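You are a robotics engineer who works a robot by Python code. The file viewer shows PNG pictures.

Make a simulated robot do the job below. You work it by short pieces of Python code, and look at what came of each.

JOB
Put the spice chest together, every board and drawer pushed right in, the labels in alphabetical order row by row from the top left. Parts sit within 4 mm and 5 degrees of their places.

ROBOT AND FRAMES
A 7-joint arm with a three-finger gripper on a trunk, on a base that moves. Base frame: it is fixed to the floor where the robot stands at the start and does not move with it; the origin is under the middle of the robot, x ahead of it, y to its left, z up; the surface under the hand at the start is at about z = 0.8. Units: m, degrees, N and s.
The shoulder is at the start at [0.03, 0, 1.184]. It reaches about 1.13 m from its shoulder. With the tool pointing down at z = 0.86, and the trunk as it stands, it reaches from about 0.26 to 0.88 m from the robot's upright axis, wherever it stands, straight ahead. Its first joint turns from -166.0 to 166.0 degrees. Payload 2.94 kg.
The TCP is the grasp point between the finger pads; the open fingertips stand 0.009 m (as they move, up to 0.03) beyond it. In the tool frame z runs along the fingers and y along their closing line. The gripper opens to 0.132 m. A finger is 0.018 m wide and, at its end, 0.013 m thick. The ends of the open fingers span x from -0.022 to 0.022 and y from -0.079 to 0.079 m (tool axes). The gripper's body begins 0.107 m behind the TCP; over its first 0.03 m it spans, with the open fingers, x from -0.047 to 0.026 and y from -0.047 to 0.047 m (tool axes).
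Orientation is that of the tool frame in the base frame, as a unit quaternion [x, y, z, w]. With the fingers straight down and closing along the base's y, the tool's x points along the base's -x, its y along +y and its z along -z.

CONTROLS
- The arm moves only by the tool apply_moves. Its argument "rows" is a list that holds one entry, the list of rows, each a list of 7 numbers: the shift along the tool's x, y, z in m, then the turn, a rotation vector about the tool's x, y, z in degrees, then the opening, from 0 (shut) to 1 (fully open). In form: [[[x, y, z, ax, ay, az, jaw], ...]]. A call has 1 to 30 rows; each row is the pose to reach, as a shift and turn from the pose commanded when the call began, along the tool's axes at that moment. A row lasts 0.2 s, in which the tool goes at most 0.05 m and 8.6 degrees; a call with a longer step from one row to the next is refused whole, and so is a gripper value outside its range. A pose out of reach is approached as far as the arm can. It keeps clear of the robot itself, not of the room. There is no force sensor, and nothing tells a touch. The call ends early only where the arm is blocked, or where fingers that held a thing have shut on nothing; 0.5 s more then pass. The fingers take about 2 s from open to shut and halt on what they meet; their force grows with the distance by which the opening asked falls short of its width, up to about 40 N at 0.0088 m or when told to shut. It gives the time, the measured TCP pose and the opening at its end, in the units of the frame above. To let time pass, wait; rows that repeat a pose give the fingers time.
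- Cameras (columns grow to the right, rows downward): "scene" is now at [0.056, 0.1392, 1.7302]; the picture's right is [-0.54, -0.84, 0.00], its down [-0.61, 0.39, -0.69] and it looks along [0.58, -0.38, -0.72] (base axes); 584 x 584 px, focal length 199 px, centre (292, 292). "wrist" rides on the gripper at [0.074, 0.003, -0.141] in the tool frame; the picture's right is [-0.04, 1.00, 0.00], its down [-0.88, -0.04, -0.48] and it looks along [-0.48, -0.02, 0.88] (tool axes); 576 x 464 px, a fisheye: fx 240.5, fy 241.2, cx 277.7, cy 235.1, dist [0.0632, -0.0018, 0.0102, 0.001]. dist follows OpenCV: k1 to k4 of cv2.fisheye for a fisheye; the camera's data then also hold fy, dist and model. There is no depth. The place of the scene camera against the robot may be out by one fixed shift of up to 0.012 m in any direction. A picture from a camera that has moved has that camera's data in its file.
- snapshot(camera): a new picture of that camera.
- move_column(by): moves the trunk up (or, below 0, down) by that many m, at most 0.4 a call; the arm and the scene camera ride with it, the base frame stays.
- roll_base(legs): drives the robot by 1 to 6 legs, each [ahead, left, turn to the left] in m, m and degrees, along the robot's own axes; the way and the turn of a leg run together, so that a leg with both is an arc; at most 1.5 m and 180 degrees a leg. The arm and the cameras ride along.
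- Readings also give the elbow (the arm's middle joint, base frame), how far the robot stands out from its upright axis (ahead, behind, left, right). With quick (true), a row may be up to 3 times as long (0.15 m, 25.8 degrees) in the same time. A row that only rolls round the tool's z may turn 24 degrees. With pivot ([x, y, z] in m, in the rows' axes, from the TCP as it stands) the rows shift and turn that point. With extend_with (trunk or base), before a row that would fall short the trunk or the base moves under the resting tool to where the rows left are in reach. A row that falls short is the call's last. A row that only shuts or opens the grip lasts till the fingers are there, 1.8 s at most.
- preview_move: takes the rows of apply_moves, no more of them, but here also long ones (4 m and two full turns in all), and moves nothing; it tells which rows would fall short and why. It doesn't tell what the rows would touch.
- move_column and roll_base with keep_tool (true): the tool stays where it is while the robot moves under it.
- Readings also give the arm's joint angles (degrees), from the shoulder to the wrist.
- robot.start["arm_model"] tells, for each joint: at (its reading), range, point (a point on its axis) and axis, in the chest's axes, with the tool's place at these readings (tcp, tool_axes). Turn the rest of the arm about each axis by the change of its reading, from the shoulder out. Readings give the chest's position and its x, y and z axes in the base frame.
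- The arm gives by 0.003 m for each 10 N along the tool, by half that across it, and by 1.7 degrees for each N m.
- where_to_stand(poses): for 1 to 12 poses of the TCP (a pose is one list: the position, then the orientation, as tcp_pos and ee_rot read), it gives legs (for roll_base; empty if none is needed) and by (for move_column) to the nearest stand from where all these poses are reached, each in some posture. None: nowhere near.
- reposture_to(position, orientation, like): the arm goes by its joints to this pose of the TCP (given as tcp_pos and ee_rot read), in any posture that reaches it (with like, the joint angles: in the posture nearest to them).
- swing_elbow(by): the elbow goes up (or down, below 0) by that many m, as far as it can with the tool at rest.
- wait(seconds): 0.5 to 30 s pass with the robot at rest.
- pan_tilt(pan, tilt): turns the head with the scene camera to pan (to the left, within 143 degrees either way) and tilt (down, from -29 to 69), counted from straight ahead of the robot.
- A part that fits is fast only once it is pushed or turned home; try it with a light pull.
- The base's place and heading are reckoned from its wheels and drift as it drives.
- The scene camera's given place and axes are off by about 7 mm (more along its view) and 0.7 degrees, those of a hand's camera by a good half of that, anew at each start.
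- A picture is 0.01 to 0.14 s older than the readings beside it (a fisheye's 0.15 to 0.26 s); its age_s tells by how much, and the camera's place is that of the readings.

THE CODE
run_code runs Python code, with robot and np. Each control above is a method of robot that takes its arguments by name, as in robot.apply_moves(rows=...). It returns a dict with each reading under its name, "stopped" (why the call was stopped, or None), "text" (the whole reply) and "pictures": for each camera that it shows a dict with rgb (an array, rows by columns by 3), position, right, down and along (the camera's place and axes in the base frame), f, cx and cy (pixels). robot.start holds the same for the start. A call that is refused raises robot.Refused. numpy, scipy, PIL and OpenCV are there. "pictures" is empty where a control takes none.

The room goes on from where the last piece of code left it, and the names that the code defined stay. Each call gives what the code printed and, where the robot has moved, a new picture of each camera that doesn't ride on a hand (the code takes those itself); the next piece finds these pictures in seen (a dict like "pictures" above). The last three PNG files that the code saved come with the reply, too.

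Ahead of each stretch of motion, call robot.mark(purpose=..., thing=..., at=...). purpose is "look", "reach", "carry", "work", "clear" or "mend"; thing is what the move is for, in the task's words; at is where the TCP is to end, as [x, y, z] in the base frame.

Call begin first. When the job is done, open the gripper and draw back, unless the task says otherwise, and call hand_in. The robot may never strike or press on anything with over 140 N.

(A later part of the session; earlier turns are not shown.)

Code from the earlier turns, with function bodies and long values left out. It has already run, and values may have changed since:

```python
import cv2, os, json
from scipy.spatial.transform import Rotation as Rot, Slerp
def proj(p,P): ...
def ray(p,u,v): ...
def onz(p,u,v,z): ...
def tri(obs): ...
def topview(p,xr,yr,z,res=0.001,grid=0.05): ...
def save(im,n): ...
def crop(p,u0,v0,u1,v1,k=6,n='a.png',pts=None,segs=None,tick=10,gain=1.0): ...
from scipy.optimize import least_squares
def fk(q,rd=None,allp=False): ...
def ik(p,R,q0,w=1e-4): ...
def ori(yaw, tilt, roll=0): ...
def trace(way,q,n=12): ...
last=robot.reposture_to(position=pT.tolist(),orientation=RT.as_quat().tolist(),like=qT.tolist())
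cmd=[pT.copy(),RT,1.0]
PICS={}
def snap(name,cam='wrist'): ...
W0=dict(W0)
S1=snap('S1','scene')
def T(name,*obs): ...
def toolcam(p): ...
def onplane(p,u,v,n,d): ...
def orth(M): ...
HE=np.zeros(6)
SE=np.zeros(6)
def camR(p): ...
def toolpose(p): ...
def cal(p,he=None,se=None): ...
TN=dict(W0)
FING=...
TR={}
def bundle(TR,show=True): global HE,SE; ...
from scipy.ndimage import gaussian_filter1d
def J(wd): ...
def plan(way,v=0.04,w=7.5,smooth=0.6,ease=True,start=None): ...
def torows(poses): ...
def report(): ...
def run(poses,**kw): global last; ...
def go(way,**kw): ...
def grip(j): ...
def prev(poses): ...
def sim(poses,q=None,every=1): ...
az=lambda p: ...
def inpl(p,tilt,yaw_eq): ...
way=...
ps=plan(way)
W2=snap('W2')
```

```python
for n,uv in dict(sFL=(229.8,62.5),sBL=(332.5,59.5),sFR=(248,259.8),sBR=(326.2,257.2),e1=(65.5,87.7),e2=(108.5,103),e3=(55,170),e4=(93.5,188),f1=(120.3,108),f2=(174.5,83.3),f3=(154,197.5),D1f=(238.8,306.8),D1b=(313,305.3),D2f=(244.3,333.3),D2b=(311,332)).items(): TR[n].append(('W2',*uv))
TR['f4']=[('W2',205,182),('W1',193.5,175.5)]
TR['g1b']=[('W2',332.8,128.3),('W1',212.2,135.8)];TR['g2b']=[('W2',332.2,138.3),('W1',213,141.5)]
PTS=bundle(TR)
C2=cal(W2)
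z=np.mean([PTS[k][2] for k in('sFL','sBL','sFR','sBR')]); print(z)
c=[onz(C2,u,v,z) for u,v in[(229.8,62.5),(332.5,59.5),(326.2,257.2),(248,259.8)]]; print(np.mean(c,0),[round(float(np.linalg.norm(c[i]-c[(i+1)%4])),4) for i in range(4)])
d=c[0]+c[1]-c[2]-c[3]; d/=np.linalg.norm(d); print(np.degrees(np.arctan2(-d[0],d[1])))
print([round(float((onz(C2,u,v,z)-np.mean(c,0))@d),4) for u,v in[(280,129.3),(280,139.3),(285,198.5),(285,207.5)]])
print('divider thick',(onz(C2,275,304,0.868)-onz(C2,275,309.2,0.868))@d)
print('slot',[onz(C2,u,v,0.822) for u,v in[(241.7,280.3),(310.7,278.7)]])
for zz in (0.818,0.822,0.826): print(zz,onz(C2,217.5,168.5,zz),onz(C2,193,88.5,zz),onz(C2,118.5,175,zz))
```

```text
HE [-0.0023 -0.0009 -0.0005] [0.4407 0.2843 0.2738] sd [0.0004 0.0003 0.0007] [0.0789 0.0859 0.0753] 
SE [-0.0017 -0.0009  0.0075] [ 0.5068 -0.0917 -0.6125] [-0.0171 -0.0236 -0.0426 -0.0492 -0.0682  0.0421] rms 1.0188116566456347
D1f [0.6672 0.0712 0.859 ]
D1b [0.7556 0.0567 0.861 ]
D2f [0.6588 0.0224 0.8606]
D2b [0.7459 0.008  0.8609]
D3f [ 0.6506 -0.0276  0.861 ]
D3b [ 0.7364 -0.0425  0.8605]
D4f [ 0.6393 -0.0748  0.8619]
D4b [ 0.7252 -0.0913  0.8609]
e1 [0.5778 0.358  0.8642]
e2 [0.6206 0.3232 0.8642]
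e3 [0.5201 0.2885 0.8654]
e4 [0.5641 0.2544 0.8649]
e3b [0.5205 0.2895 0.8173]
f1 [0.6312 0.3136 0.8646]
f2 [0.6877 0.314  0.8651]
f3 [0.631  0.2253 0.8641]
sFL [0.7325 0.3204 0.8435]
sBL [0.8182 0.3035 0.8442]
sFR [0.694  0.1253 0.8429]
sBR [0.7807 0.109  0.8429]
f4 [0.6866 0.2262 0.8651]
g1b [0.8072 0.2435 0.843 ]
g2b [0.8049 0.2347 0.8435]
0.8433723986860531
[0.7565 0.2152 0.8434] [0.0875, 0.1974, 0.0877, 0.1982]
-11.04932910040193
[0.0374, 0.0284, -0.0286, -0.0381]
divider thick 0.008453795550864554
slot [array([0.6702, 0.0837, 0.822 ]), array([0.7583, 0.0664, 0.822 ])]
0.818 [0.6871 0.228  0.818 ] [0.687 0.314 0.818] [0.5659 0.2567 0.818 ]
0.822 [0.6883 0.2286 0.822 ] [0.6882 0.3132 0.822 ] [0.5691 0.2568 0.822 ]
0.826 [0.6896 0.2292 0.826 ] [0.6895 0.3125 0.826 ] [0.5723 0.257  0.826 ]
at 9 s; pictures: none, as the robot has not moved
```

```python
def pert(c,d):
    c=dict(c); R=Rot.from_rotvec(d[3:]).as_matrix(); c['position']=c['position']+d[:3]
    for k in('right','down','along'): c[k]=R@c[k]
    return c
def bundle(TR,show=True,sp=0.0007,sr=0.002):
    global HE,SE,DP
    names=list(TR); X0=np.array([tri([(cal(PICS[k]),u,v) for k,u,v in TR[n]])[0] for n in names])
    keys=sorted({k for n in names for k,_,_ in TR[n]}); nk=len(keys)
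    ob={k:(np.array([i for i,n in enumerate(names) for kk,_,_ in TR[n] if kk==k]),np.array([(u,v) for n in names for kk,u,v in TR[n] if kk==k])) for k in keys}
    def f(x,parts=False):
        he,se=x[:6],x[6:12]; zs=np.r_[0.009,x[12:17]]; toe=x[17]; D=x[18:18+6*nk].reshape(-1,6); X=x[18+6*nk:].reshape(-1,3)
        c=cal(TN,he); r=[]
        P=np.array([[a,sg*(0.066+toe*(0.009-zs[i])),zs[i]] for (a,sg,i),_ in FING]); r.append((proj(c,P)-np.array([uv for _,uv in FING])).ravel()/1.2)
        for k,d in zip(keys,D): r.append((proj(pert(cal(PICS[k],he,se),d),X[ob[k][0]])-ob[k][1]).ravel()/0.6)
        if parts: return r
        r+= [he[:3]/0.003,he[3:]/0.006,se[:3]/0.01,se[3:]/0.01,[toe/0.02],D[:,:3].ravel()/sp,D[:,3:].ravel()/sr]
        return np.concatenate(r)
    x0=np.r_[HE,SE,-0.016,-0.023,-0.042,-0.049,-0.068,0,np.zeros(6*nk),X0.ravel()]
    r=least_squares(f,x0,loss='soft_l1',f_scale=2,x_scale=0.001); HE=r.x[:6]; SE=r.x[6:12]
    sd=np.sqrt(np.diag(np.linalg.inv(r.jac.T@r.jac)))
    print('HE',HE[:3],np.degrees(HE[3:]),'sd',sd[:3],np.degrees(sd[3:6]),'\nSE',SE[:3],np.degrees(SE[3:]),r.x[12:18],'rms',[round(float(np.sqrt(np.mean(a**2))),2) for a in f(r.x,True)])
    DP=dict(zip(keys,r.x[18:18+6*nk].reshape(-1,6)))
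    for k in keys: print(k,DP[k][:3]*1000,np.degrees(DP[k][3:]))
    out=dict(zip(names,r.x[18+6*nk:].reshape(-1,3)))
    if show:
        for n in names: print(n,out[n])
    return out
for sp,sr in((0.002,0.005),(0.0007,0.002)):
    PTS=bundle(TR,False,sp,sr); print([(k,PTS[k]) for k in('sFL','sBL','sFR','sBR','f4','D4f','e3','e3b')])
```

```text
HE [-0.0018 -0.0019  0.0016] [ 0.1682 -0.1545 -0.073 ] sd [0.0006 0.0006 0.0008] [0.1781 0.2103 0.144 ] 
SE [ 0.0008 -0.0006  0.0037] [ 0.2366 -0.1106 -0.2789] [-0.016  -0.0223 -0.0413 -0.048  -0.067   0.0375] rms [0.55, 0.59, 0.55, 0.44, 0.32]
S0 [ 0.0314 -0.0229  0.1456] [ 0.0582 -0.0276 -0.0682]
W0 [-0.0247 -0.2073 -0.3071] [ 0.0669  0.028  -0.0948]
W1 [ 0.6695  0.3478 -2.2142] [-0.1183 -0.0903  0.2891]
W2 [-0.6764 -0.1166  2.4639] [-0.0202  0.3747 -0.0662]
[('sFL', array([0.7302, 0.3187, 0.845 ])), ('sBL', array([0.8152, 0.3022, 0.8459])), ('sFR', array([0.693 , 0.125 , 0.8458])), ('sBR', array([0.7791, 0.1095, 0.8463])), ('f4', array([0.6851, 0.2253, 0.8668])), ('D4f', array([ 0.6403, -0.0731,  0.8645])), ('e3', array([0.5209, 0.2886, 0.8674])), ('e3b', array([0.5217, 0.2892, 0.8203]))]
HE [-0.0021 -0.0017  0.0008] [ 0.277   0.0572 -0.0081] sd [0.0005 0.0004 0.0008] [0.124  0.1455 0.1088] 
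SE [-0.0002 -0.0008  0.0052] [ 0.3183 -0.1035 -0.3734] [-0.0165 -0.0227 -0.0418 -0.0485 -0.0676  0.0377] rms [0.6, 0.6, 0.65, 0.49, 0.37]
S0 [-0.001  -0.0037  0.0246] [ 0.0123 -0.0041 -0.0142]
W0 [ 0.0548 -0.2039  0.0378] [ 0.0286 -0.0107 -0.0872]
W1 [ 0.5203  0.4065 -1.4475] [0.0116 0.0175 0.1648]
W2 [-0.5872 -0.1866  1.2783] [-0.0386  0.179  -0.0018]
[('sFL', array([0.7308, 0.3194, 0.8437])), ('sBL', array([0.8164, 0.3029, 0.8443])), ('sFR', array([0.6935, 0.1247, 0.8439])), ('sBR', array([0.7799, 0.1091, 0.8442])), ('f4', array([0.6856, 0.2255, 0.8655])), ('D4f', array([ 0.6403, -0.0739,  0.8627])), ('e3', array([0.5206, 0.2887, 0.8659])), ('e3b', array([0.5211, 0.2895, 0.8187]))]
at 9 s; pictures: none, as the robot has not moved
```

```python
PTS=bundle(TR,False,0.002,0.005)
C2=cal(W2); z=0.8435
c=[onz(C2,u,v,z) for u,v in[(229.8,62.5),(332.5,59.5),(326.2,257.2),(248,259.8)]]; cen=np.mean(c,0); print(cen,[round(float(np.linalg.norm(c[i]-c[(i+1)%4])),4) for i in range(4)])
d=c[0]+c[1]-c[2]-c[3]; d/=np.linalg.norm(d); yw=np.degrees(np.arctan2(-d[0],d[1])); print(yw)
g=cen-0.018*d; g[2]=0.853; print(g)
robot.mark(purpose='reach',thing='shelf board',at=g.tolist())
go([(g+[0,0,0.04],ori(yw,0,90),J(0.101)),(g,None,None)],v=0.025)
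W3=snap('W3'); crop(W3,0,0,576,464,2,'a.png',tick=50)
```

```text
HE [-0.0018 -0.0019  0.0016] [ 0.1682 -0.1545 -0.073 ] sd [0.0006 0.0006 0.0008] [0.1781 0.2103 0.144 ] 
SE [ 0.0008 -0.0006  0.0037] [ 0.2366 -0.1106 -0.2789] [-0.016  -0.0223 -0.0413 -0.048  -0.067   0.0375] rms [0.55, 0.59, 0.55, 0.44, 0.32]
S0 [ 0.0314 -0.0229  0.1456] [ 0.0582 -0.0276 -0.0682]
W0 [-0.0247 -0.2073 -0.3071] [ 0.0669  0.028  -0.0948]
W1 [ 0.6695  0.3478 -2.2142] [-0.1183 -0.0903  0.2891]
W2 [-0.6764 -0.1166  2.4639] [-0.0202  0.3747 -0.0662]
[0.7567 0.2141 0.8435] [0.0865, 0.1963, 0.0873, 0.1968]
-10.693454600736995
[0.7533 0.1964 0.853 ]
t 10.8 stopped None tcp [0.7532, 0.1968, 0.8532] err mm [-0.1  0.4  0.2] deg [-0.31  0.19  0.23] w 0.1017 q [-15.3, 46.7, 30.6, 50.3, -0.2, 52.2, 115.9]
at 11 s; pictures: scene, a.png
```

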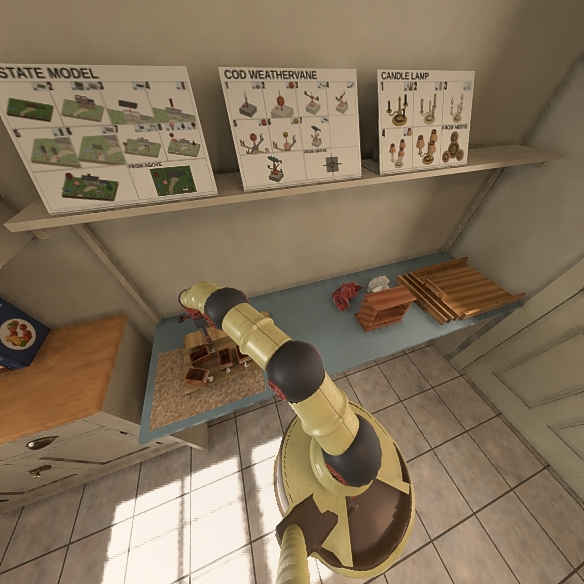

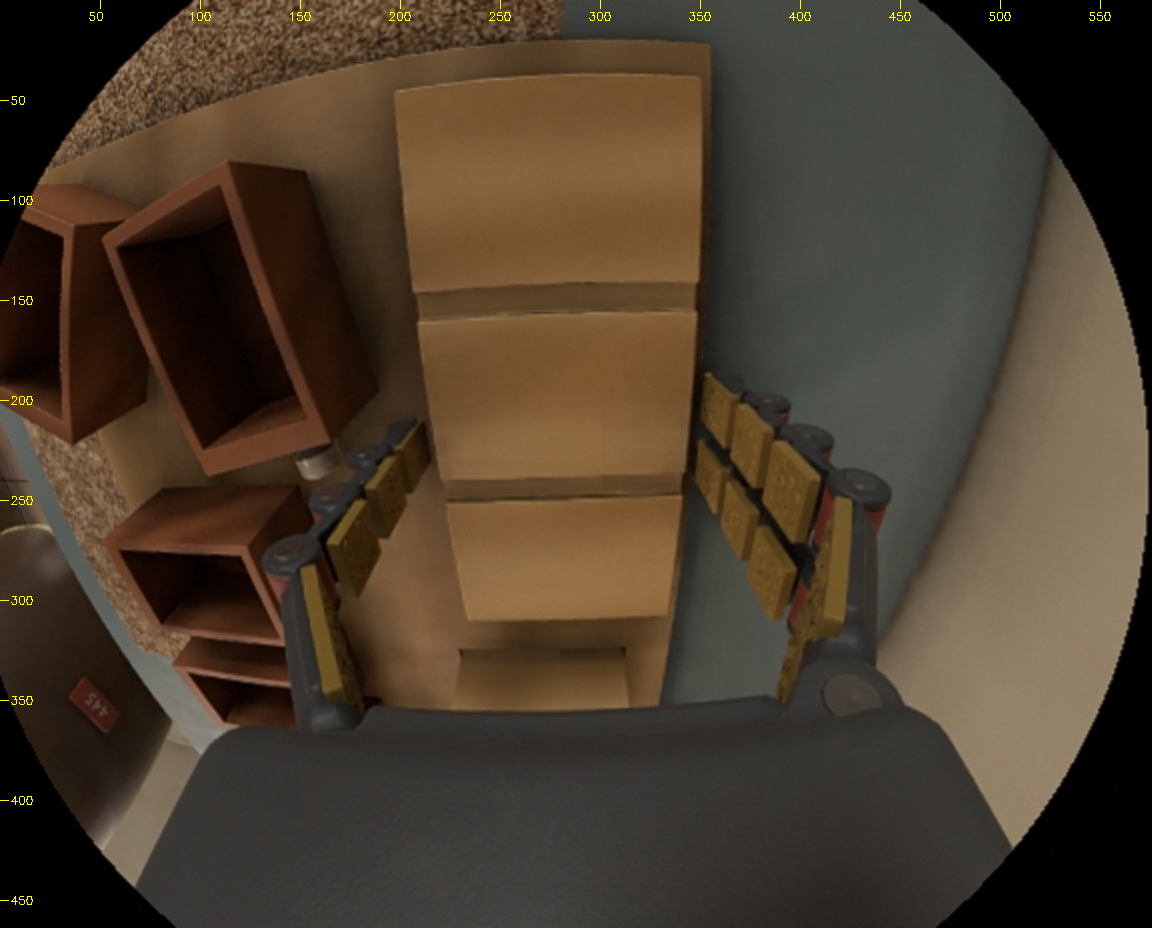

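```python
C3=cal(W3)
for n,a,b in[('FL',(229.8,62.5),(197,45.3)),('BL',(332.5,59.5),(350.3,38)),('BR',(326.2,257.2),(333.5,307.5)),('FR',(248,259.8),(233.5,309.5))]: X=T(n,(C2,*a),(C3,*b))
if 0.839<X[2]<0.85:
    grip(J(0.076)); W4=snap('W4'); crop(W4,0,0,576,464,2,'a.png',tick=50)
```

```text
FL [0.7327 0.3166 0.8503] [(-0.5, 1.0), (0.7, -1.5)]
BL [0.8208 0.3057 0.8275] [(-0.8, -0.6), (1.1, 0.9)]
BR [0.7801 0.1106 0.845 ] [(-1.0, 0.2), (1.3, -0.2)]
FR [0.6951 0.127  0.845 ] [(-0.9, -0.3), (1.1, 0.3)]
t 11.9 stopped None tcp [0.7534, 0.1969, 0.8533] err mm [0.1 0.5 0.3] deg [ 0.06 -0.25  0.23] w 0.0885 q [-15.1, 46.5, 30.7, 50.5, 0.1, 51.8, 115.6]
at 12 s; pictures: scene, a.png
```

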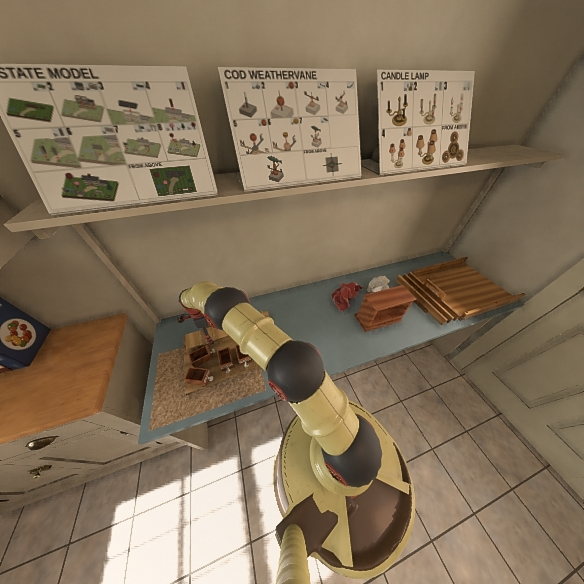

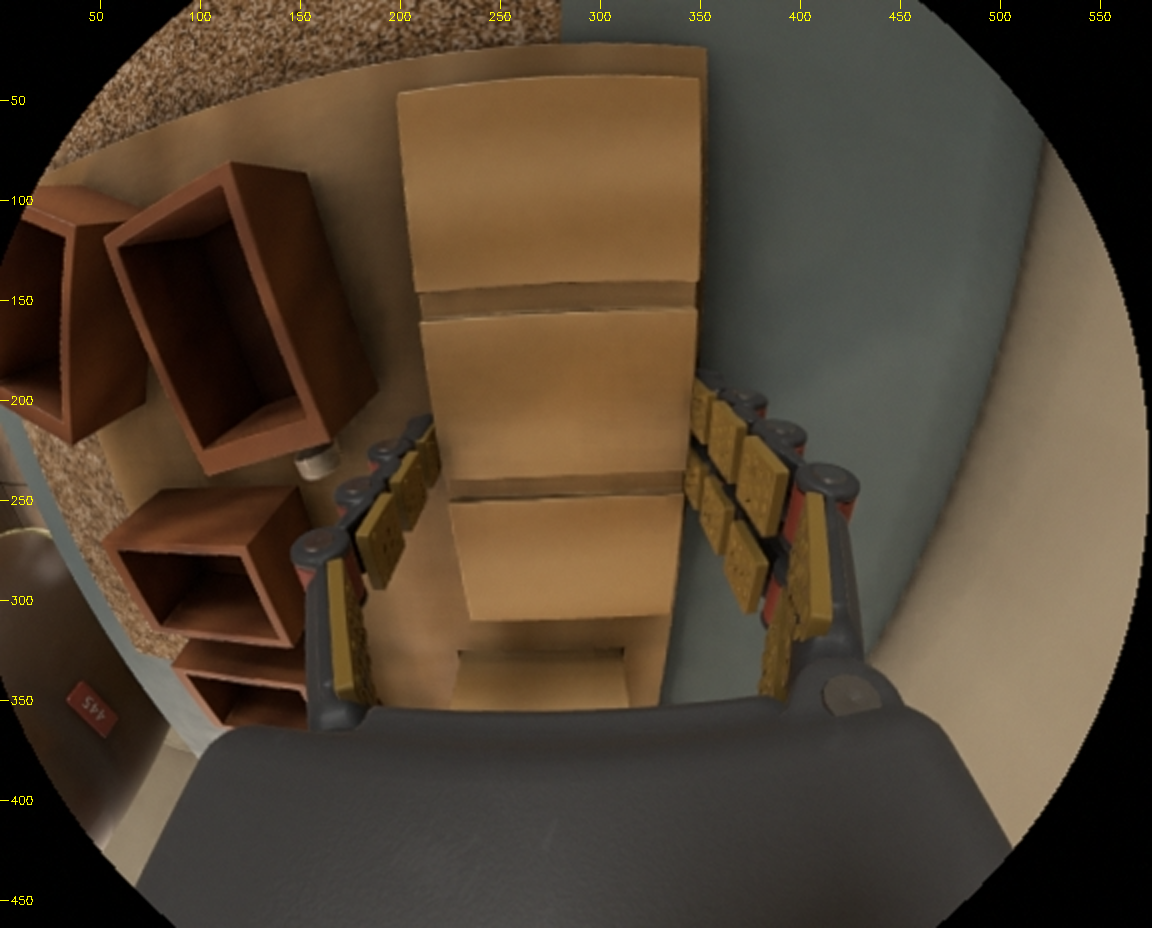

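```python
CS=cal(S1)
print(T('chest top BL',(cal(W0),14,147.5),(CS,364.3,294)))
for z in (0.98,0.99): print(z,[np.round(onz(CS,u,v,z)[:2],3) for u,v in [(364.3,294),(376,309.3),(415.5,298),(402,284.3)]])
robot.mark(purpose='carry',thing='shelf board',at=[0.32,-0.655,1.01])
ps=plan([(cmd[0]+[0,0,0.08],None,None),([0.70,0.09,1.02],None,None),([0.57,-0.22,1.08],None,None),([0.39,-0.52,1.09],ori(-14.5,0,90),None)],v=0.045)
sim(ps,every=4); run(ps)
W5=snap('W5'); crop(W5,0,0,576,464,2,'a.png',tick=50)
```

```text
chest top BL [ 0.439  -0.5498  0.9861] [(-0.8, 0.8), (-0.1, 0.4)]
[ 0.439  -0.5498  0.9861]
0.98 [array([ 0.444, -0.558]), array([ 0.341, -0.528]), array([ 0.282, -0.755]), array([ 0.382, -0.785])]
0.99 [array([ 0.439, -0.548]), array([ 0.338, -0.519]), array([ 0.279, -0.744]), array([ 0.378, -0.773])]
[0.753 0.196 0.875] [-15.  46.  30.  50.   0.  54. 116.] 0.0
[0.711 0.112 1.001] [ -9.  28.  32.  63.   0.  57. 110.] 0.0
[ 0.645 -0.04   1.045] [ 4. 14. 35. 75.  0. 55. 97.] 0.0
[ 0.578 -0.2    1.076] [20.  8. 36. 80.  0. 56. 80.] 0.0
[ 0.491 -0.351  1.084] [38.  7. 35. 80.  0. 57. 65.] 0.0
[ 0.401 -0.501  1.089] [54. 14. 33. 73.  0. 60. 50.] 0.0
[ 0.39 -0.52  1.09] [56. 15. 32. 72.  0. 61. 49.] 0.0
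t 17.5 stopped None tcp [0.3893, -0.5203, 1.0915] err mm [-0.7 -0.3  1.5] deg [-0.14  0.18 -0.04] w 0.0885 q [55.4, 14.9, 30.7, 73.4, -0.2, 60.7, 49.1]
at 18 s; pictures: scene, a.png
```

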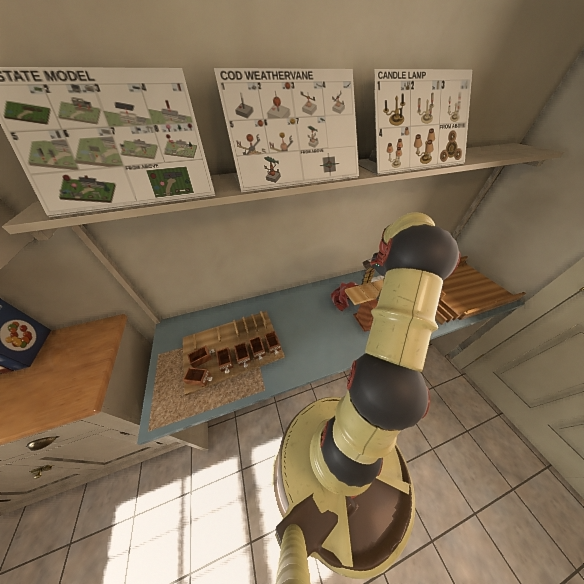

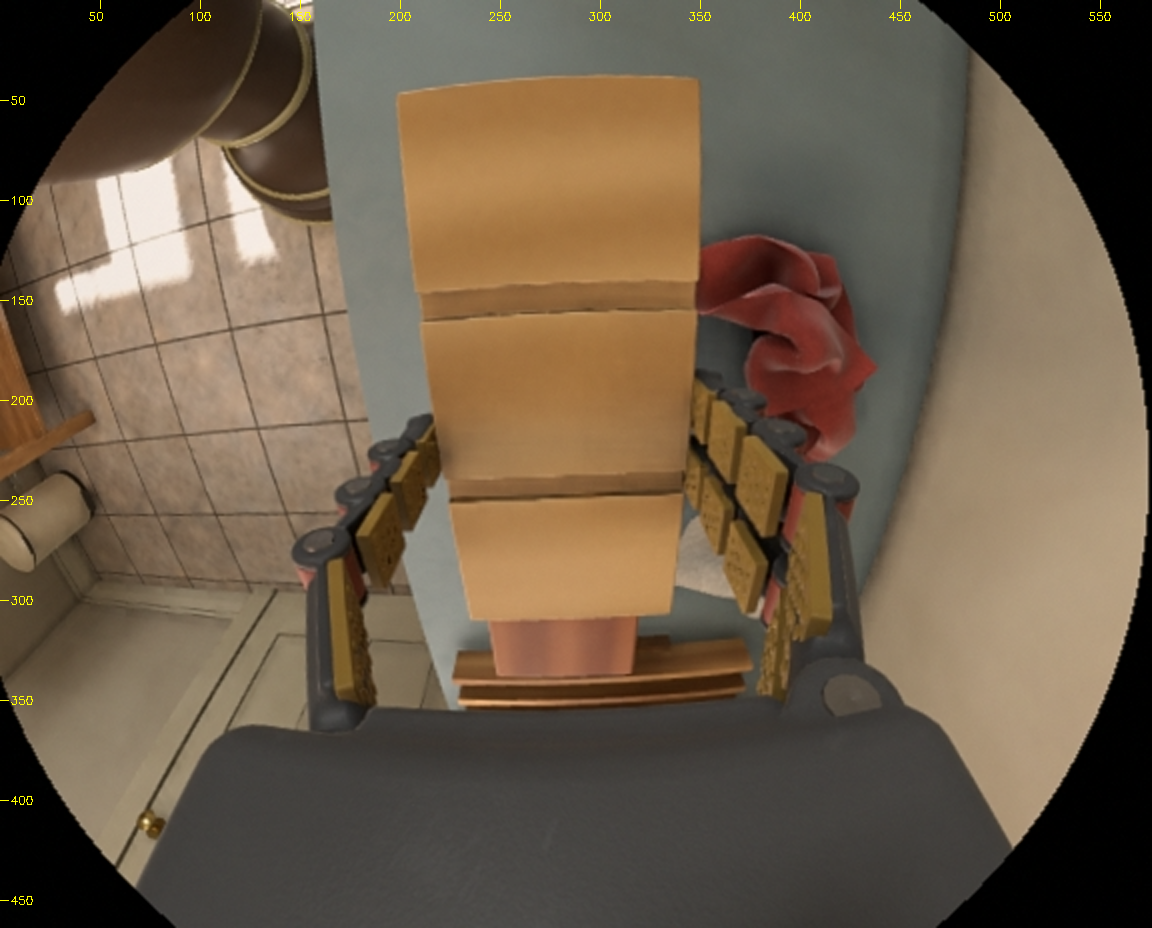

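```python
C5=cal(W5)
FR=T('top FR',(C5,248,337.5),(CS,415.5,298)); BR=T('top BR',(C5,316.3,336.3),(CS,402,284.3))
for z in(0.98,0.986,0.99):
    a,b,c,d=[onz(C5,u,v,z) for u,v in[(248,337.5),(316.3,336.3),(244.5,310.5),(318.5,308.5)]]; print(z,a,b,np.linalg.norm(a-b),np.degrees(np.arctan2(*(b-a)[1::-1])),np.degrees(np.arctan2(*(c+d-a-b)[1::-1]))-90)
crop(W5,230,295,335,355,10,'a.png',gain=1.1)
```

```text
top FR [ 0.276  -0.7327  0.9978] [(0.1, 0.6), (-0.1, 0.2)]
top BR [ 0.3768 -0.7684  0.9919] [(0.2, 0.7), (-0.1, 0.2)]
0.98 [ 0.2662 -0.7526  0.98  ] [ 0.3751 -0.7824  0.98  ] 0.11297137418263015 -15.283406641286906 -15.326228960220007
0.986 [ 0.2696 -0.7454  0.986 ] [ 0.376  -0.7744  0.986 ] 0.11025425409696081 -15.283406641286861 -15.326228960220021
0.99 [ 0.2719 -0.7406  0.99  ] [ 0.3765 -0.7691  0.99  ] 0.10844284070651454 -15.283406641286854 -15.326228960219964
at 18 s; pictures: a.png
```

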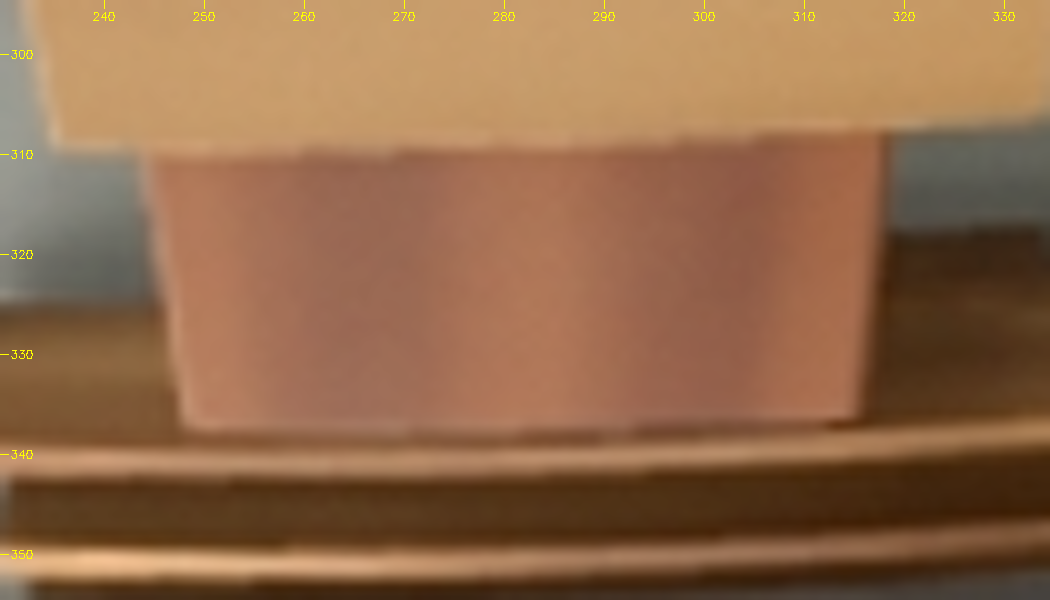

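```python
go([([0.325,-0.628,1.065],None,None),([0.3093,-0.6518,1.04],ori(-15.2,0,90),None)])
W6=snap('W6'); crop(W6,0,0,576,464,2,'a.png',tick=50)
crop(W6,320,20,410,110,8,'b.png',gain=1.1); crop(W6,230,260,400,340,7,'c.png',gain=1.1)
```

```text
t 19.9 stopped None tcp [0.3116, -0.6508, 1.039] err mm [ 2.3  1.  -1. ] deg [-0.12  0.34 -0.07] w 0.0885 q [66.6, 29.1, 27.3, 61.4, -0.3, 61.9, 38.7]
at 20 s; pictures: scene, a.png, b.png, c.png
```

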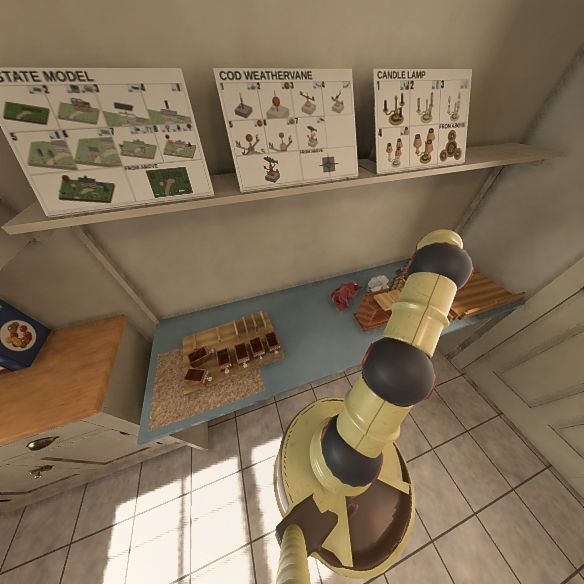

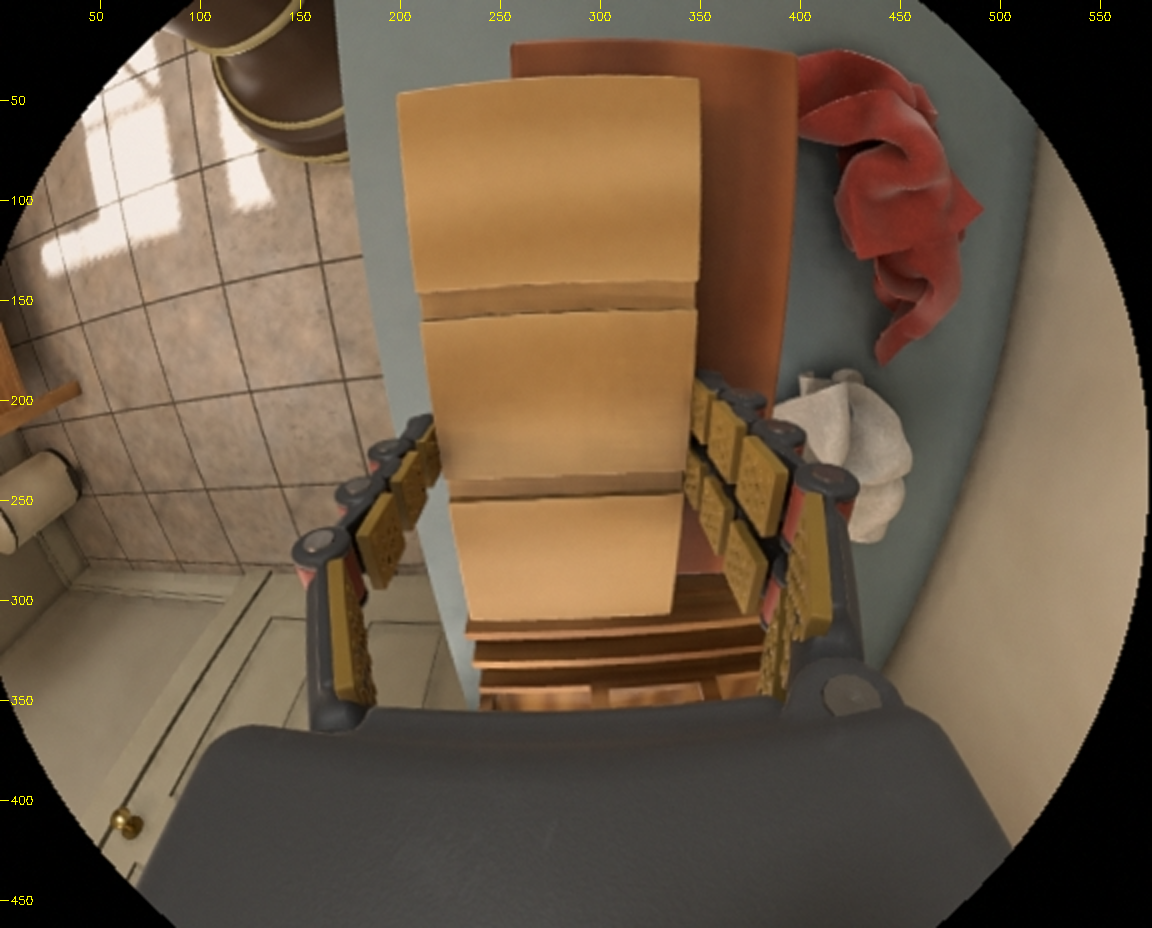

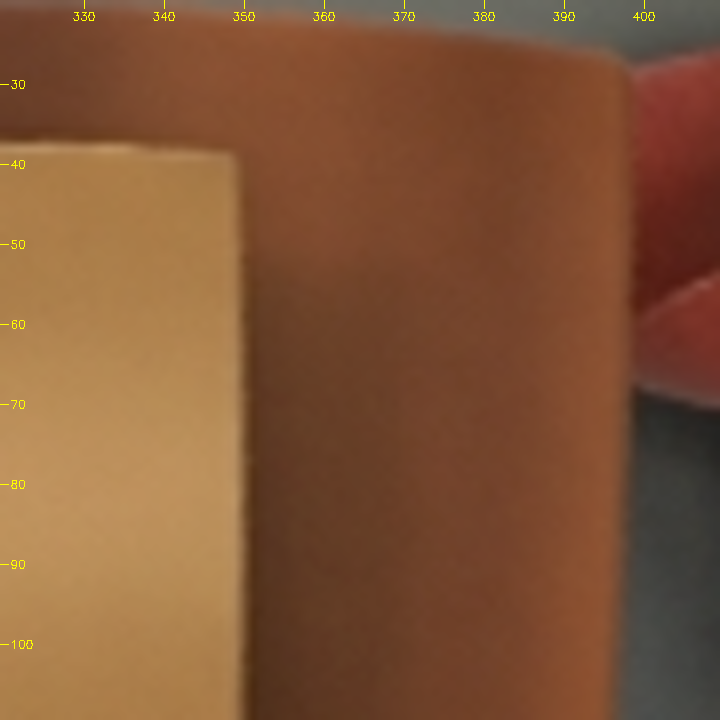

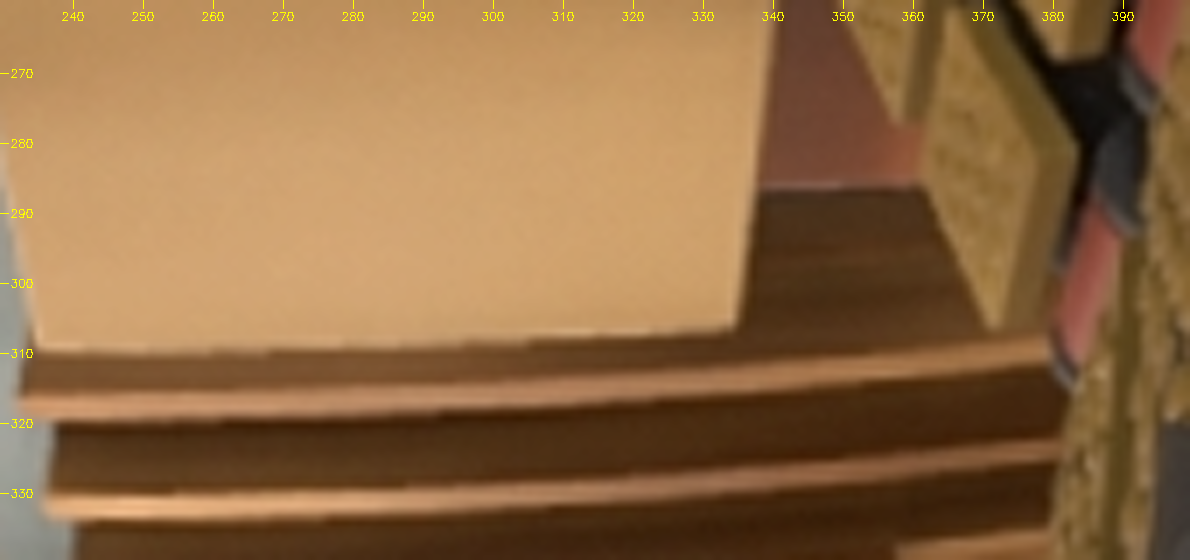

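```python
C6=cal(W6)
T('BL',(C6,398.3,26.5),(cal(W0),14,147.5)); T('BL',(C6,398.3,26.5),(CS,364.3,294)); T('FL',(C6,255.3,22),(CS,376,309.3))
f=np.array([np.cos(np.radians(-15.2)),np.sin(np.radians(-15.2)),0]); l=np.array([-f[1],f[0],0])
for z in(0.98,0.984,0.988,0.992):
    a,b,c,d=[onz(C6,u,v,z) for u,v in[(255.3,22),(398.3,26.5),(350,286.5),(388.5,190)]]; a5,b5=[onz(C5,u,v,z) for u,v in[(248,337.5),(316.3,336.3)]]
    print(z,'depth',(b-a)@f,(b5-a5)@f,'front',a@f,a5@f,'right',c@l,a5@l,'left',a@l,b@l,'back',b@f,d@f)
zs=last['tcp_pos'][2]-0.009
c=[onz(C6,u,v,zs) for u,v in[(198.5,46.5),(349.3,38.7),(335,306.3),(234.7,309.8)]]; print([(round(x@f,4),round(x@l,4)) for x in c])
```

```text
BL [ 0.4375 -0.539   0.9905] [(1.7, 0.2), (0.2, -0.8)]
BL [ 0.4332 -0.5404  0.998 ] [(1.5, -0.3), (0.1, 0.2)]
FL [ 0.3349 -0.5142  0.9959] [(0.6, -0.5), (0.1, 0.1)]
0.98 depth 0.11089156275409773 0.11297125448257785 front 0.4563669427263802 0.45417604618930985 right -0.6509317149911512 -0.65649891818868 left -0.40294106452173734 -0.40168917763252837 back 0.567258505480478 0.5680114394558841
0.984 depth 0.10865662689881044 0.11115984301143449 front 0.45666746869627906 0.45513744718630633 right -0.6473770276835752 -0.6512419512004867 left -0.40438444183463335 -0.4031577857819819 back 0.5653240955950894 0.5660618547537961
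0.988 depth 0.10642169104352316 0.10934843154029103 front 0.4569679946661778 0.45609884818330304 right -0.6438223403759991 -0.6459849842122931 left -0.4058278191475294 -0.40462639393143546 back 0.563389685709701 0.5641122700517083
0.992 depth 0.10418675518823588 0.1075370200691477 front 0.45726852063607665 0.45706024918029964 right -0.640267653068423 -0.6407280172240996 left -0.4072711964604253 -0.40609500208088894 back 0.5614552758243125 0.5621626853496206
[(np.float64(0.4268), np.float64(-0.4315)), (np.float64(0.5128), np.float64(-0.431)), (np.float64(0.5147), np.float64(-0.6288)), (np.float64(0.4261), np.float64(-0.6296))]
at 20 s; pictures: none, as the robot has not moved
```

```python
YC=-15.2
def CF(a,b,z): return f*a+l*b+np.array([0,0,z])
p=cmd[0].copy(); p[2]=1.0165
go([(p,None,None)],v=0.012)
W7=snap('W7')
robot.mark(purpose='clear',thing='shelf board',at=(p+[0,0,0.03]).tolist())
grip(J(0.098))
W8=snap('W8'); crop(W8,0,0,576,464,2,'a.png',tick=50)
ps=plan([(p+[0,0,0.025],None,None),(CF(0.452,-0.54,1.056),ori(YC,15,90),J(0.09)),(CF(0.405,-0.533,1.048),ori(YC,50,90),J(0.065)),(CF(0.375,-0.530,0.998),ori(YC,90,90),J(0.04))])
sim(ps); prev(ps)
```

```text
t 21.0 stopped None tcp [0.3103, -0.6519, 1.0201] err mm [ 1.  -0.1  3.6] deg [-0.32 -0.53 -0.17] w 0.0885 q [66.9, 29.8, 28.2, 61.8, 0.5, 59.6, 38.1]
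t 21.8 stopped None tcp [0.3109, -0.6512, 1.0174] err mm [1.6 0.6 0.9] deg [ 0.01 -0.57 -0.07] w 0.0976 q [67.0, 29.9, 28.3, 61.8, 0.6, 59.4, 38.1]
[ 0.308 -0.651  1.03 ] [67. 29. 28. 62.  1. 60. 38.] 0.0
[ 0.303 -0.647  1.047] [69. 25. 29. 65.  6. 57. 33.] 0.0
[ 0.296 -0.641  1.053] [71. 20. 32. 69. 14. 52. 26.] 0.0
[ 0.287 -0.637  1.054] [75. 16. 36. 72. 24. 47. 15.] 0.0
[ 0.278 -0.633  1.053] [78. 13. 40. 74. 36. 45.  4.] 0.0
[ 0.269 -0.629  1.051] [81. 10. 44. 75. 47. 45. -9.] 0.0
[ 0.26  -0.625  1.05 ] [ 84.   8.  49.  75.  58.  48. -20.] 0.0
[ 0.252 -0.621  1.046] [ 87.   7.  53.  75.  68.  52. -31.] 0.0
[ 0.246 -0.619  1.039] [ 90.   7.  57.  74.  76.  56. -39.] 0.0
[ 0.241 -0.617  1.03 ] [ 92.   9.  60.  72.  83.  62. -47.] 0.0
[ 0.236 -0.615  1.021] [ 94.  12.  63.  70.  88.  69. -53.] 0.0
[ 0.231 -0.613  1.012] [ 96.  16.  65.  68.  92.  76. -58.] 0.0
[ 0.225 -0.611  1.003] [ 97.  21.  66.  65.  96.  83. -62.] 0.0
[ 0.223 -0.61   0.998] [ 97.  23.  66.  63.  97.  86. -63.] 0.0
14 rows
every row is in reach
at 22 s; pictures: scene, a.png
```

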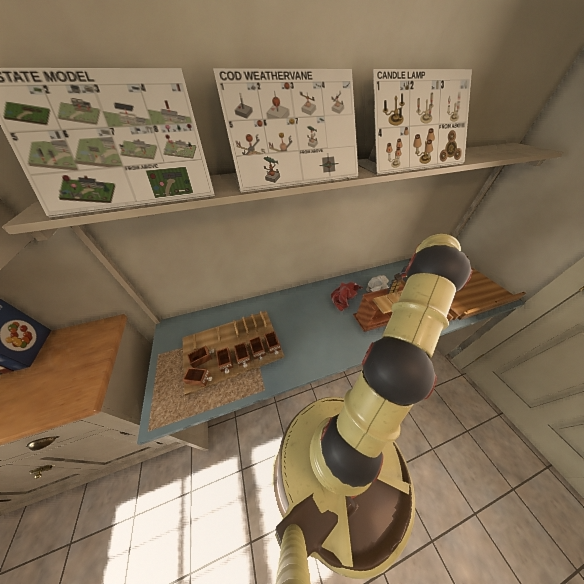

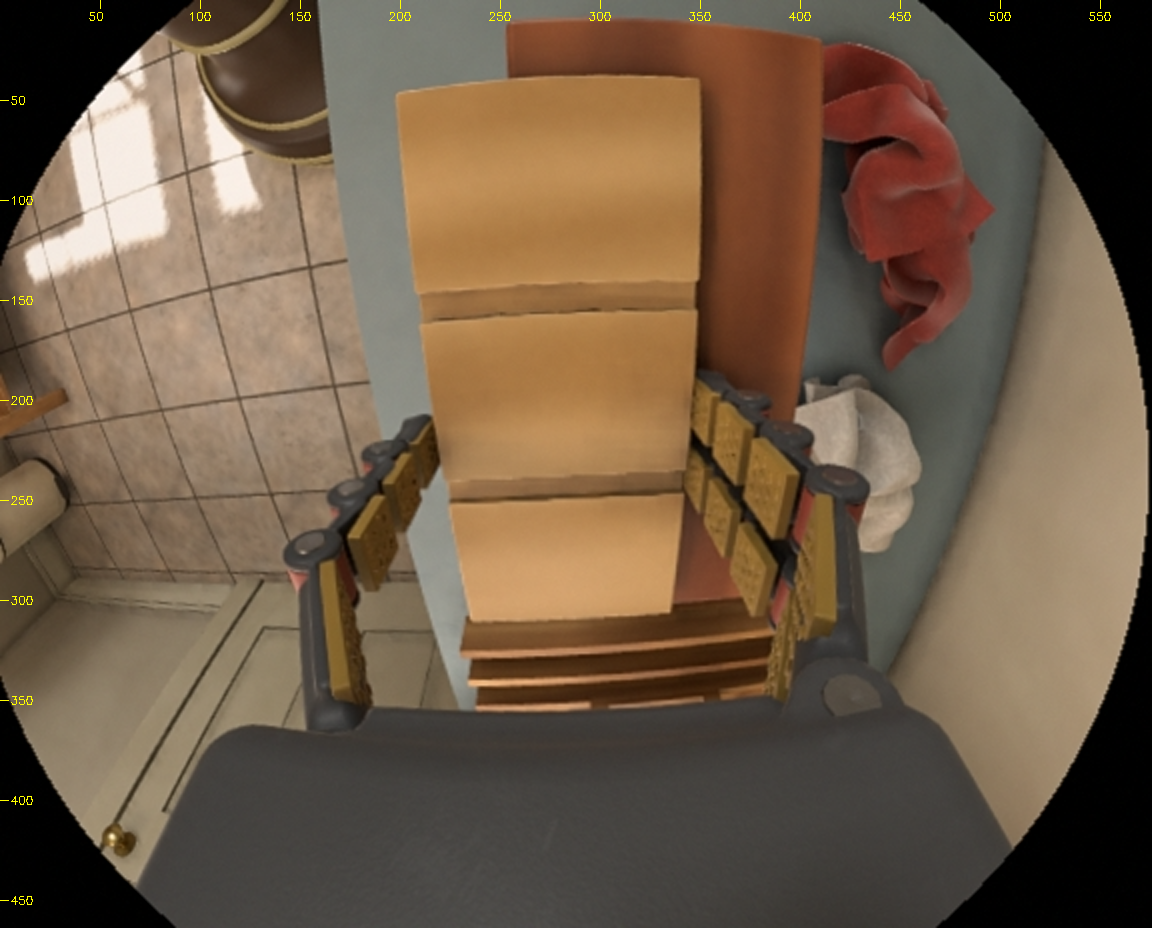

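```python
robot.mark(purpose='reach',thing='shelf board',at=CF(0.42,-0.53,1.001).tolist())
ps=plan([(p+[0,0,0.03],None,None),(CF(0.452,-0.54,1.06),ori(YC,15,90),J(0.09)),(CF(0.402,-0.533,1.052),ori(YC,50,90),J(0.065)),(CF(0.372,-0.530,1.001),ori(YC,90,90),J(0.036))])
run(ps)
W9=snap('W9'); crop(W9,0,0,576,464,2,'a.png',tick=50)
```

```text
t 25.9 stopped None tcp [0.2203, -0.6099, 1.0006] err mm [ 0.3 -0.9 -0.4] deg [-0.23  0.03 -0.09] w 0.0356 q [97.2, 24.7, 63.2, 65.7, 97.2, 86.5, -64.1]
at 26 s; pictures: scene, a.png
```

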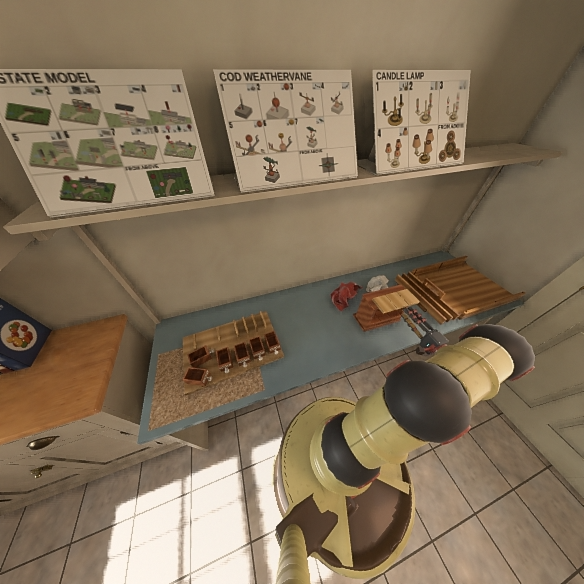

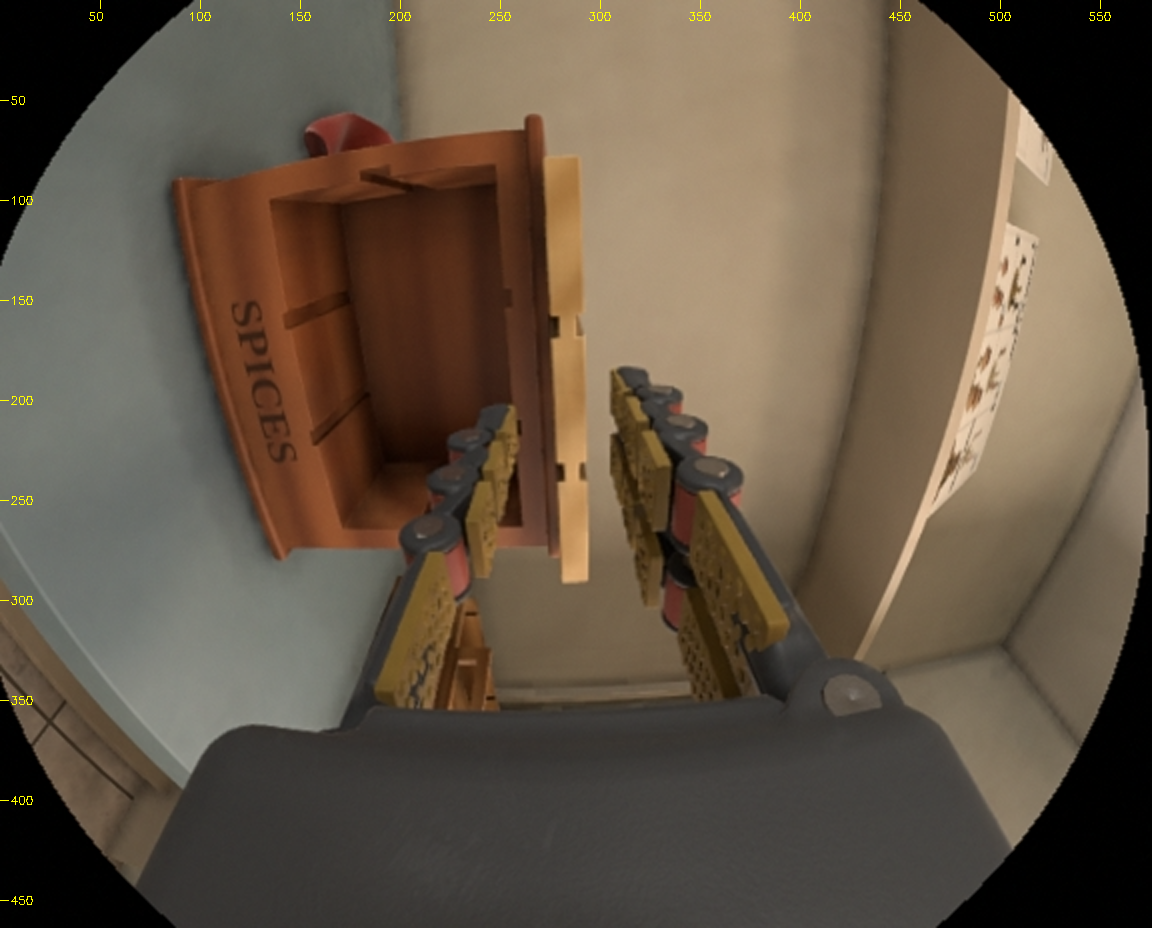

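```python
def planeview(c,O,ex,ey,xr,yr,res=0.00022,n='a.png',gain=1.3,tick=0.01,lines=None,ret=False):
    # ex to the right, ey up; ticks in mm
    xs=np.arange(xr[0],xr[1],res); ys=np.arange(yr[1],yr[0],-res); X,Y=np.meshgrid(xs,ys)
    uv=proj(c,np.array(O)+X.reshape(-1,1)*ex+Y.reshape(-1,1)*ey).astype(np.float32)
    im=(255*(c['rgb']/255.)**(1/gain)).astype(np.uint8)
    im=cv2.remap(im,uv[:,0].reshape(X.shape),uv[:,1].reshape(X.shape),cv2.INTER_CUBIC)
    if ret: return im,xs,ys
    fx=lambda x:int(round((x-xr[0])/res)); fy=lambda y:int(round((yr[1]-y)/res))
    for g in np.arange(np.ceil(xr[0]/tick)*tick,xr[1],tick):
        cv2.line(im,(fx(g),0),(fx(g),8),(255,255,0),1); cv2.putText(im,'%d'%round(g*1000),(fx(g)-14,20),0,0.36,(255,255,0),1)
        for h in np.arange(np.ceil(yr[0]/tick)*tick,yr[1],tick): cv2.circle(im,(fx(g),fy(h)),1,(0,255,255),-1)
    for g in np.arange(np.ceil(yr[0]/tick)*tick,yr[1],tick):
        cv2.line(im,(0,fy(g)),(8,fy(g)),(255,255,0),1); cv2.putText(im,'%d'%round(g*1000),(10,fy(g)+4),0,0.36,(255,255,0),1)
    for a,b in (lines or []): cv2.line(im,(fx(a[0]),fy(a[1])),(fx(b[0]),fy(b[1])),(0,255,0),1)
    save(im,n)
UP=np.array([0,0,1.])
C9=cal(W9); print(C9['position']@f,C9['position']@l,C9['position'][2])
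planeview(C9,CF(0.462,-0.525,0),-l,UP,(-0.13,0.13),(0.79,1.02),n='a.png')
planeview(C9,CF(0.4265,-0.525,0),-l,UP,(-0.11,0.115),(0.97,1.03),res=0.00018,n='b.png')
crop(W9,125,50,300,175,7,'c.png',gain=1.4)
```

```text
0.23448563010228318 -0.4587221992377913 0.9988725525621588
at 26 s; pictures: a.png, b.png, c.png
```

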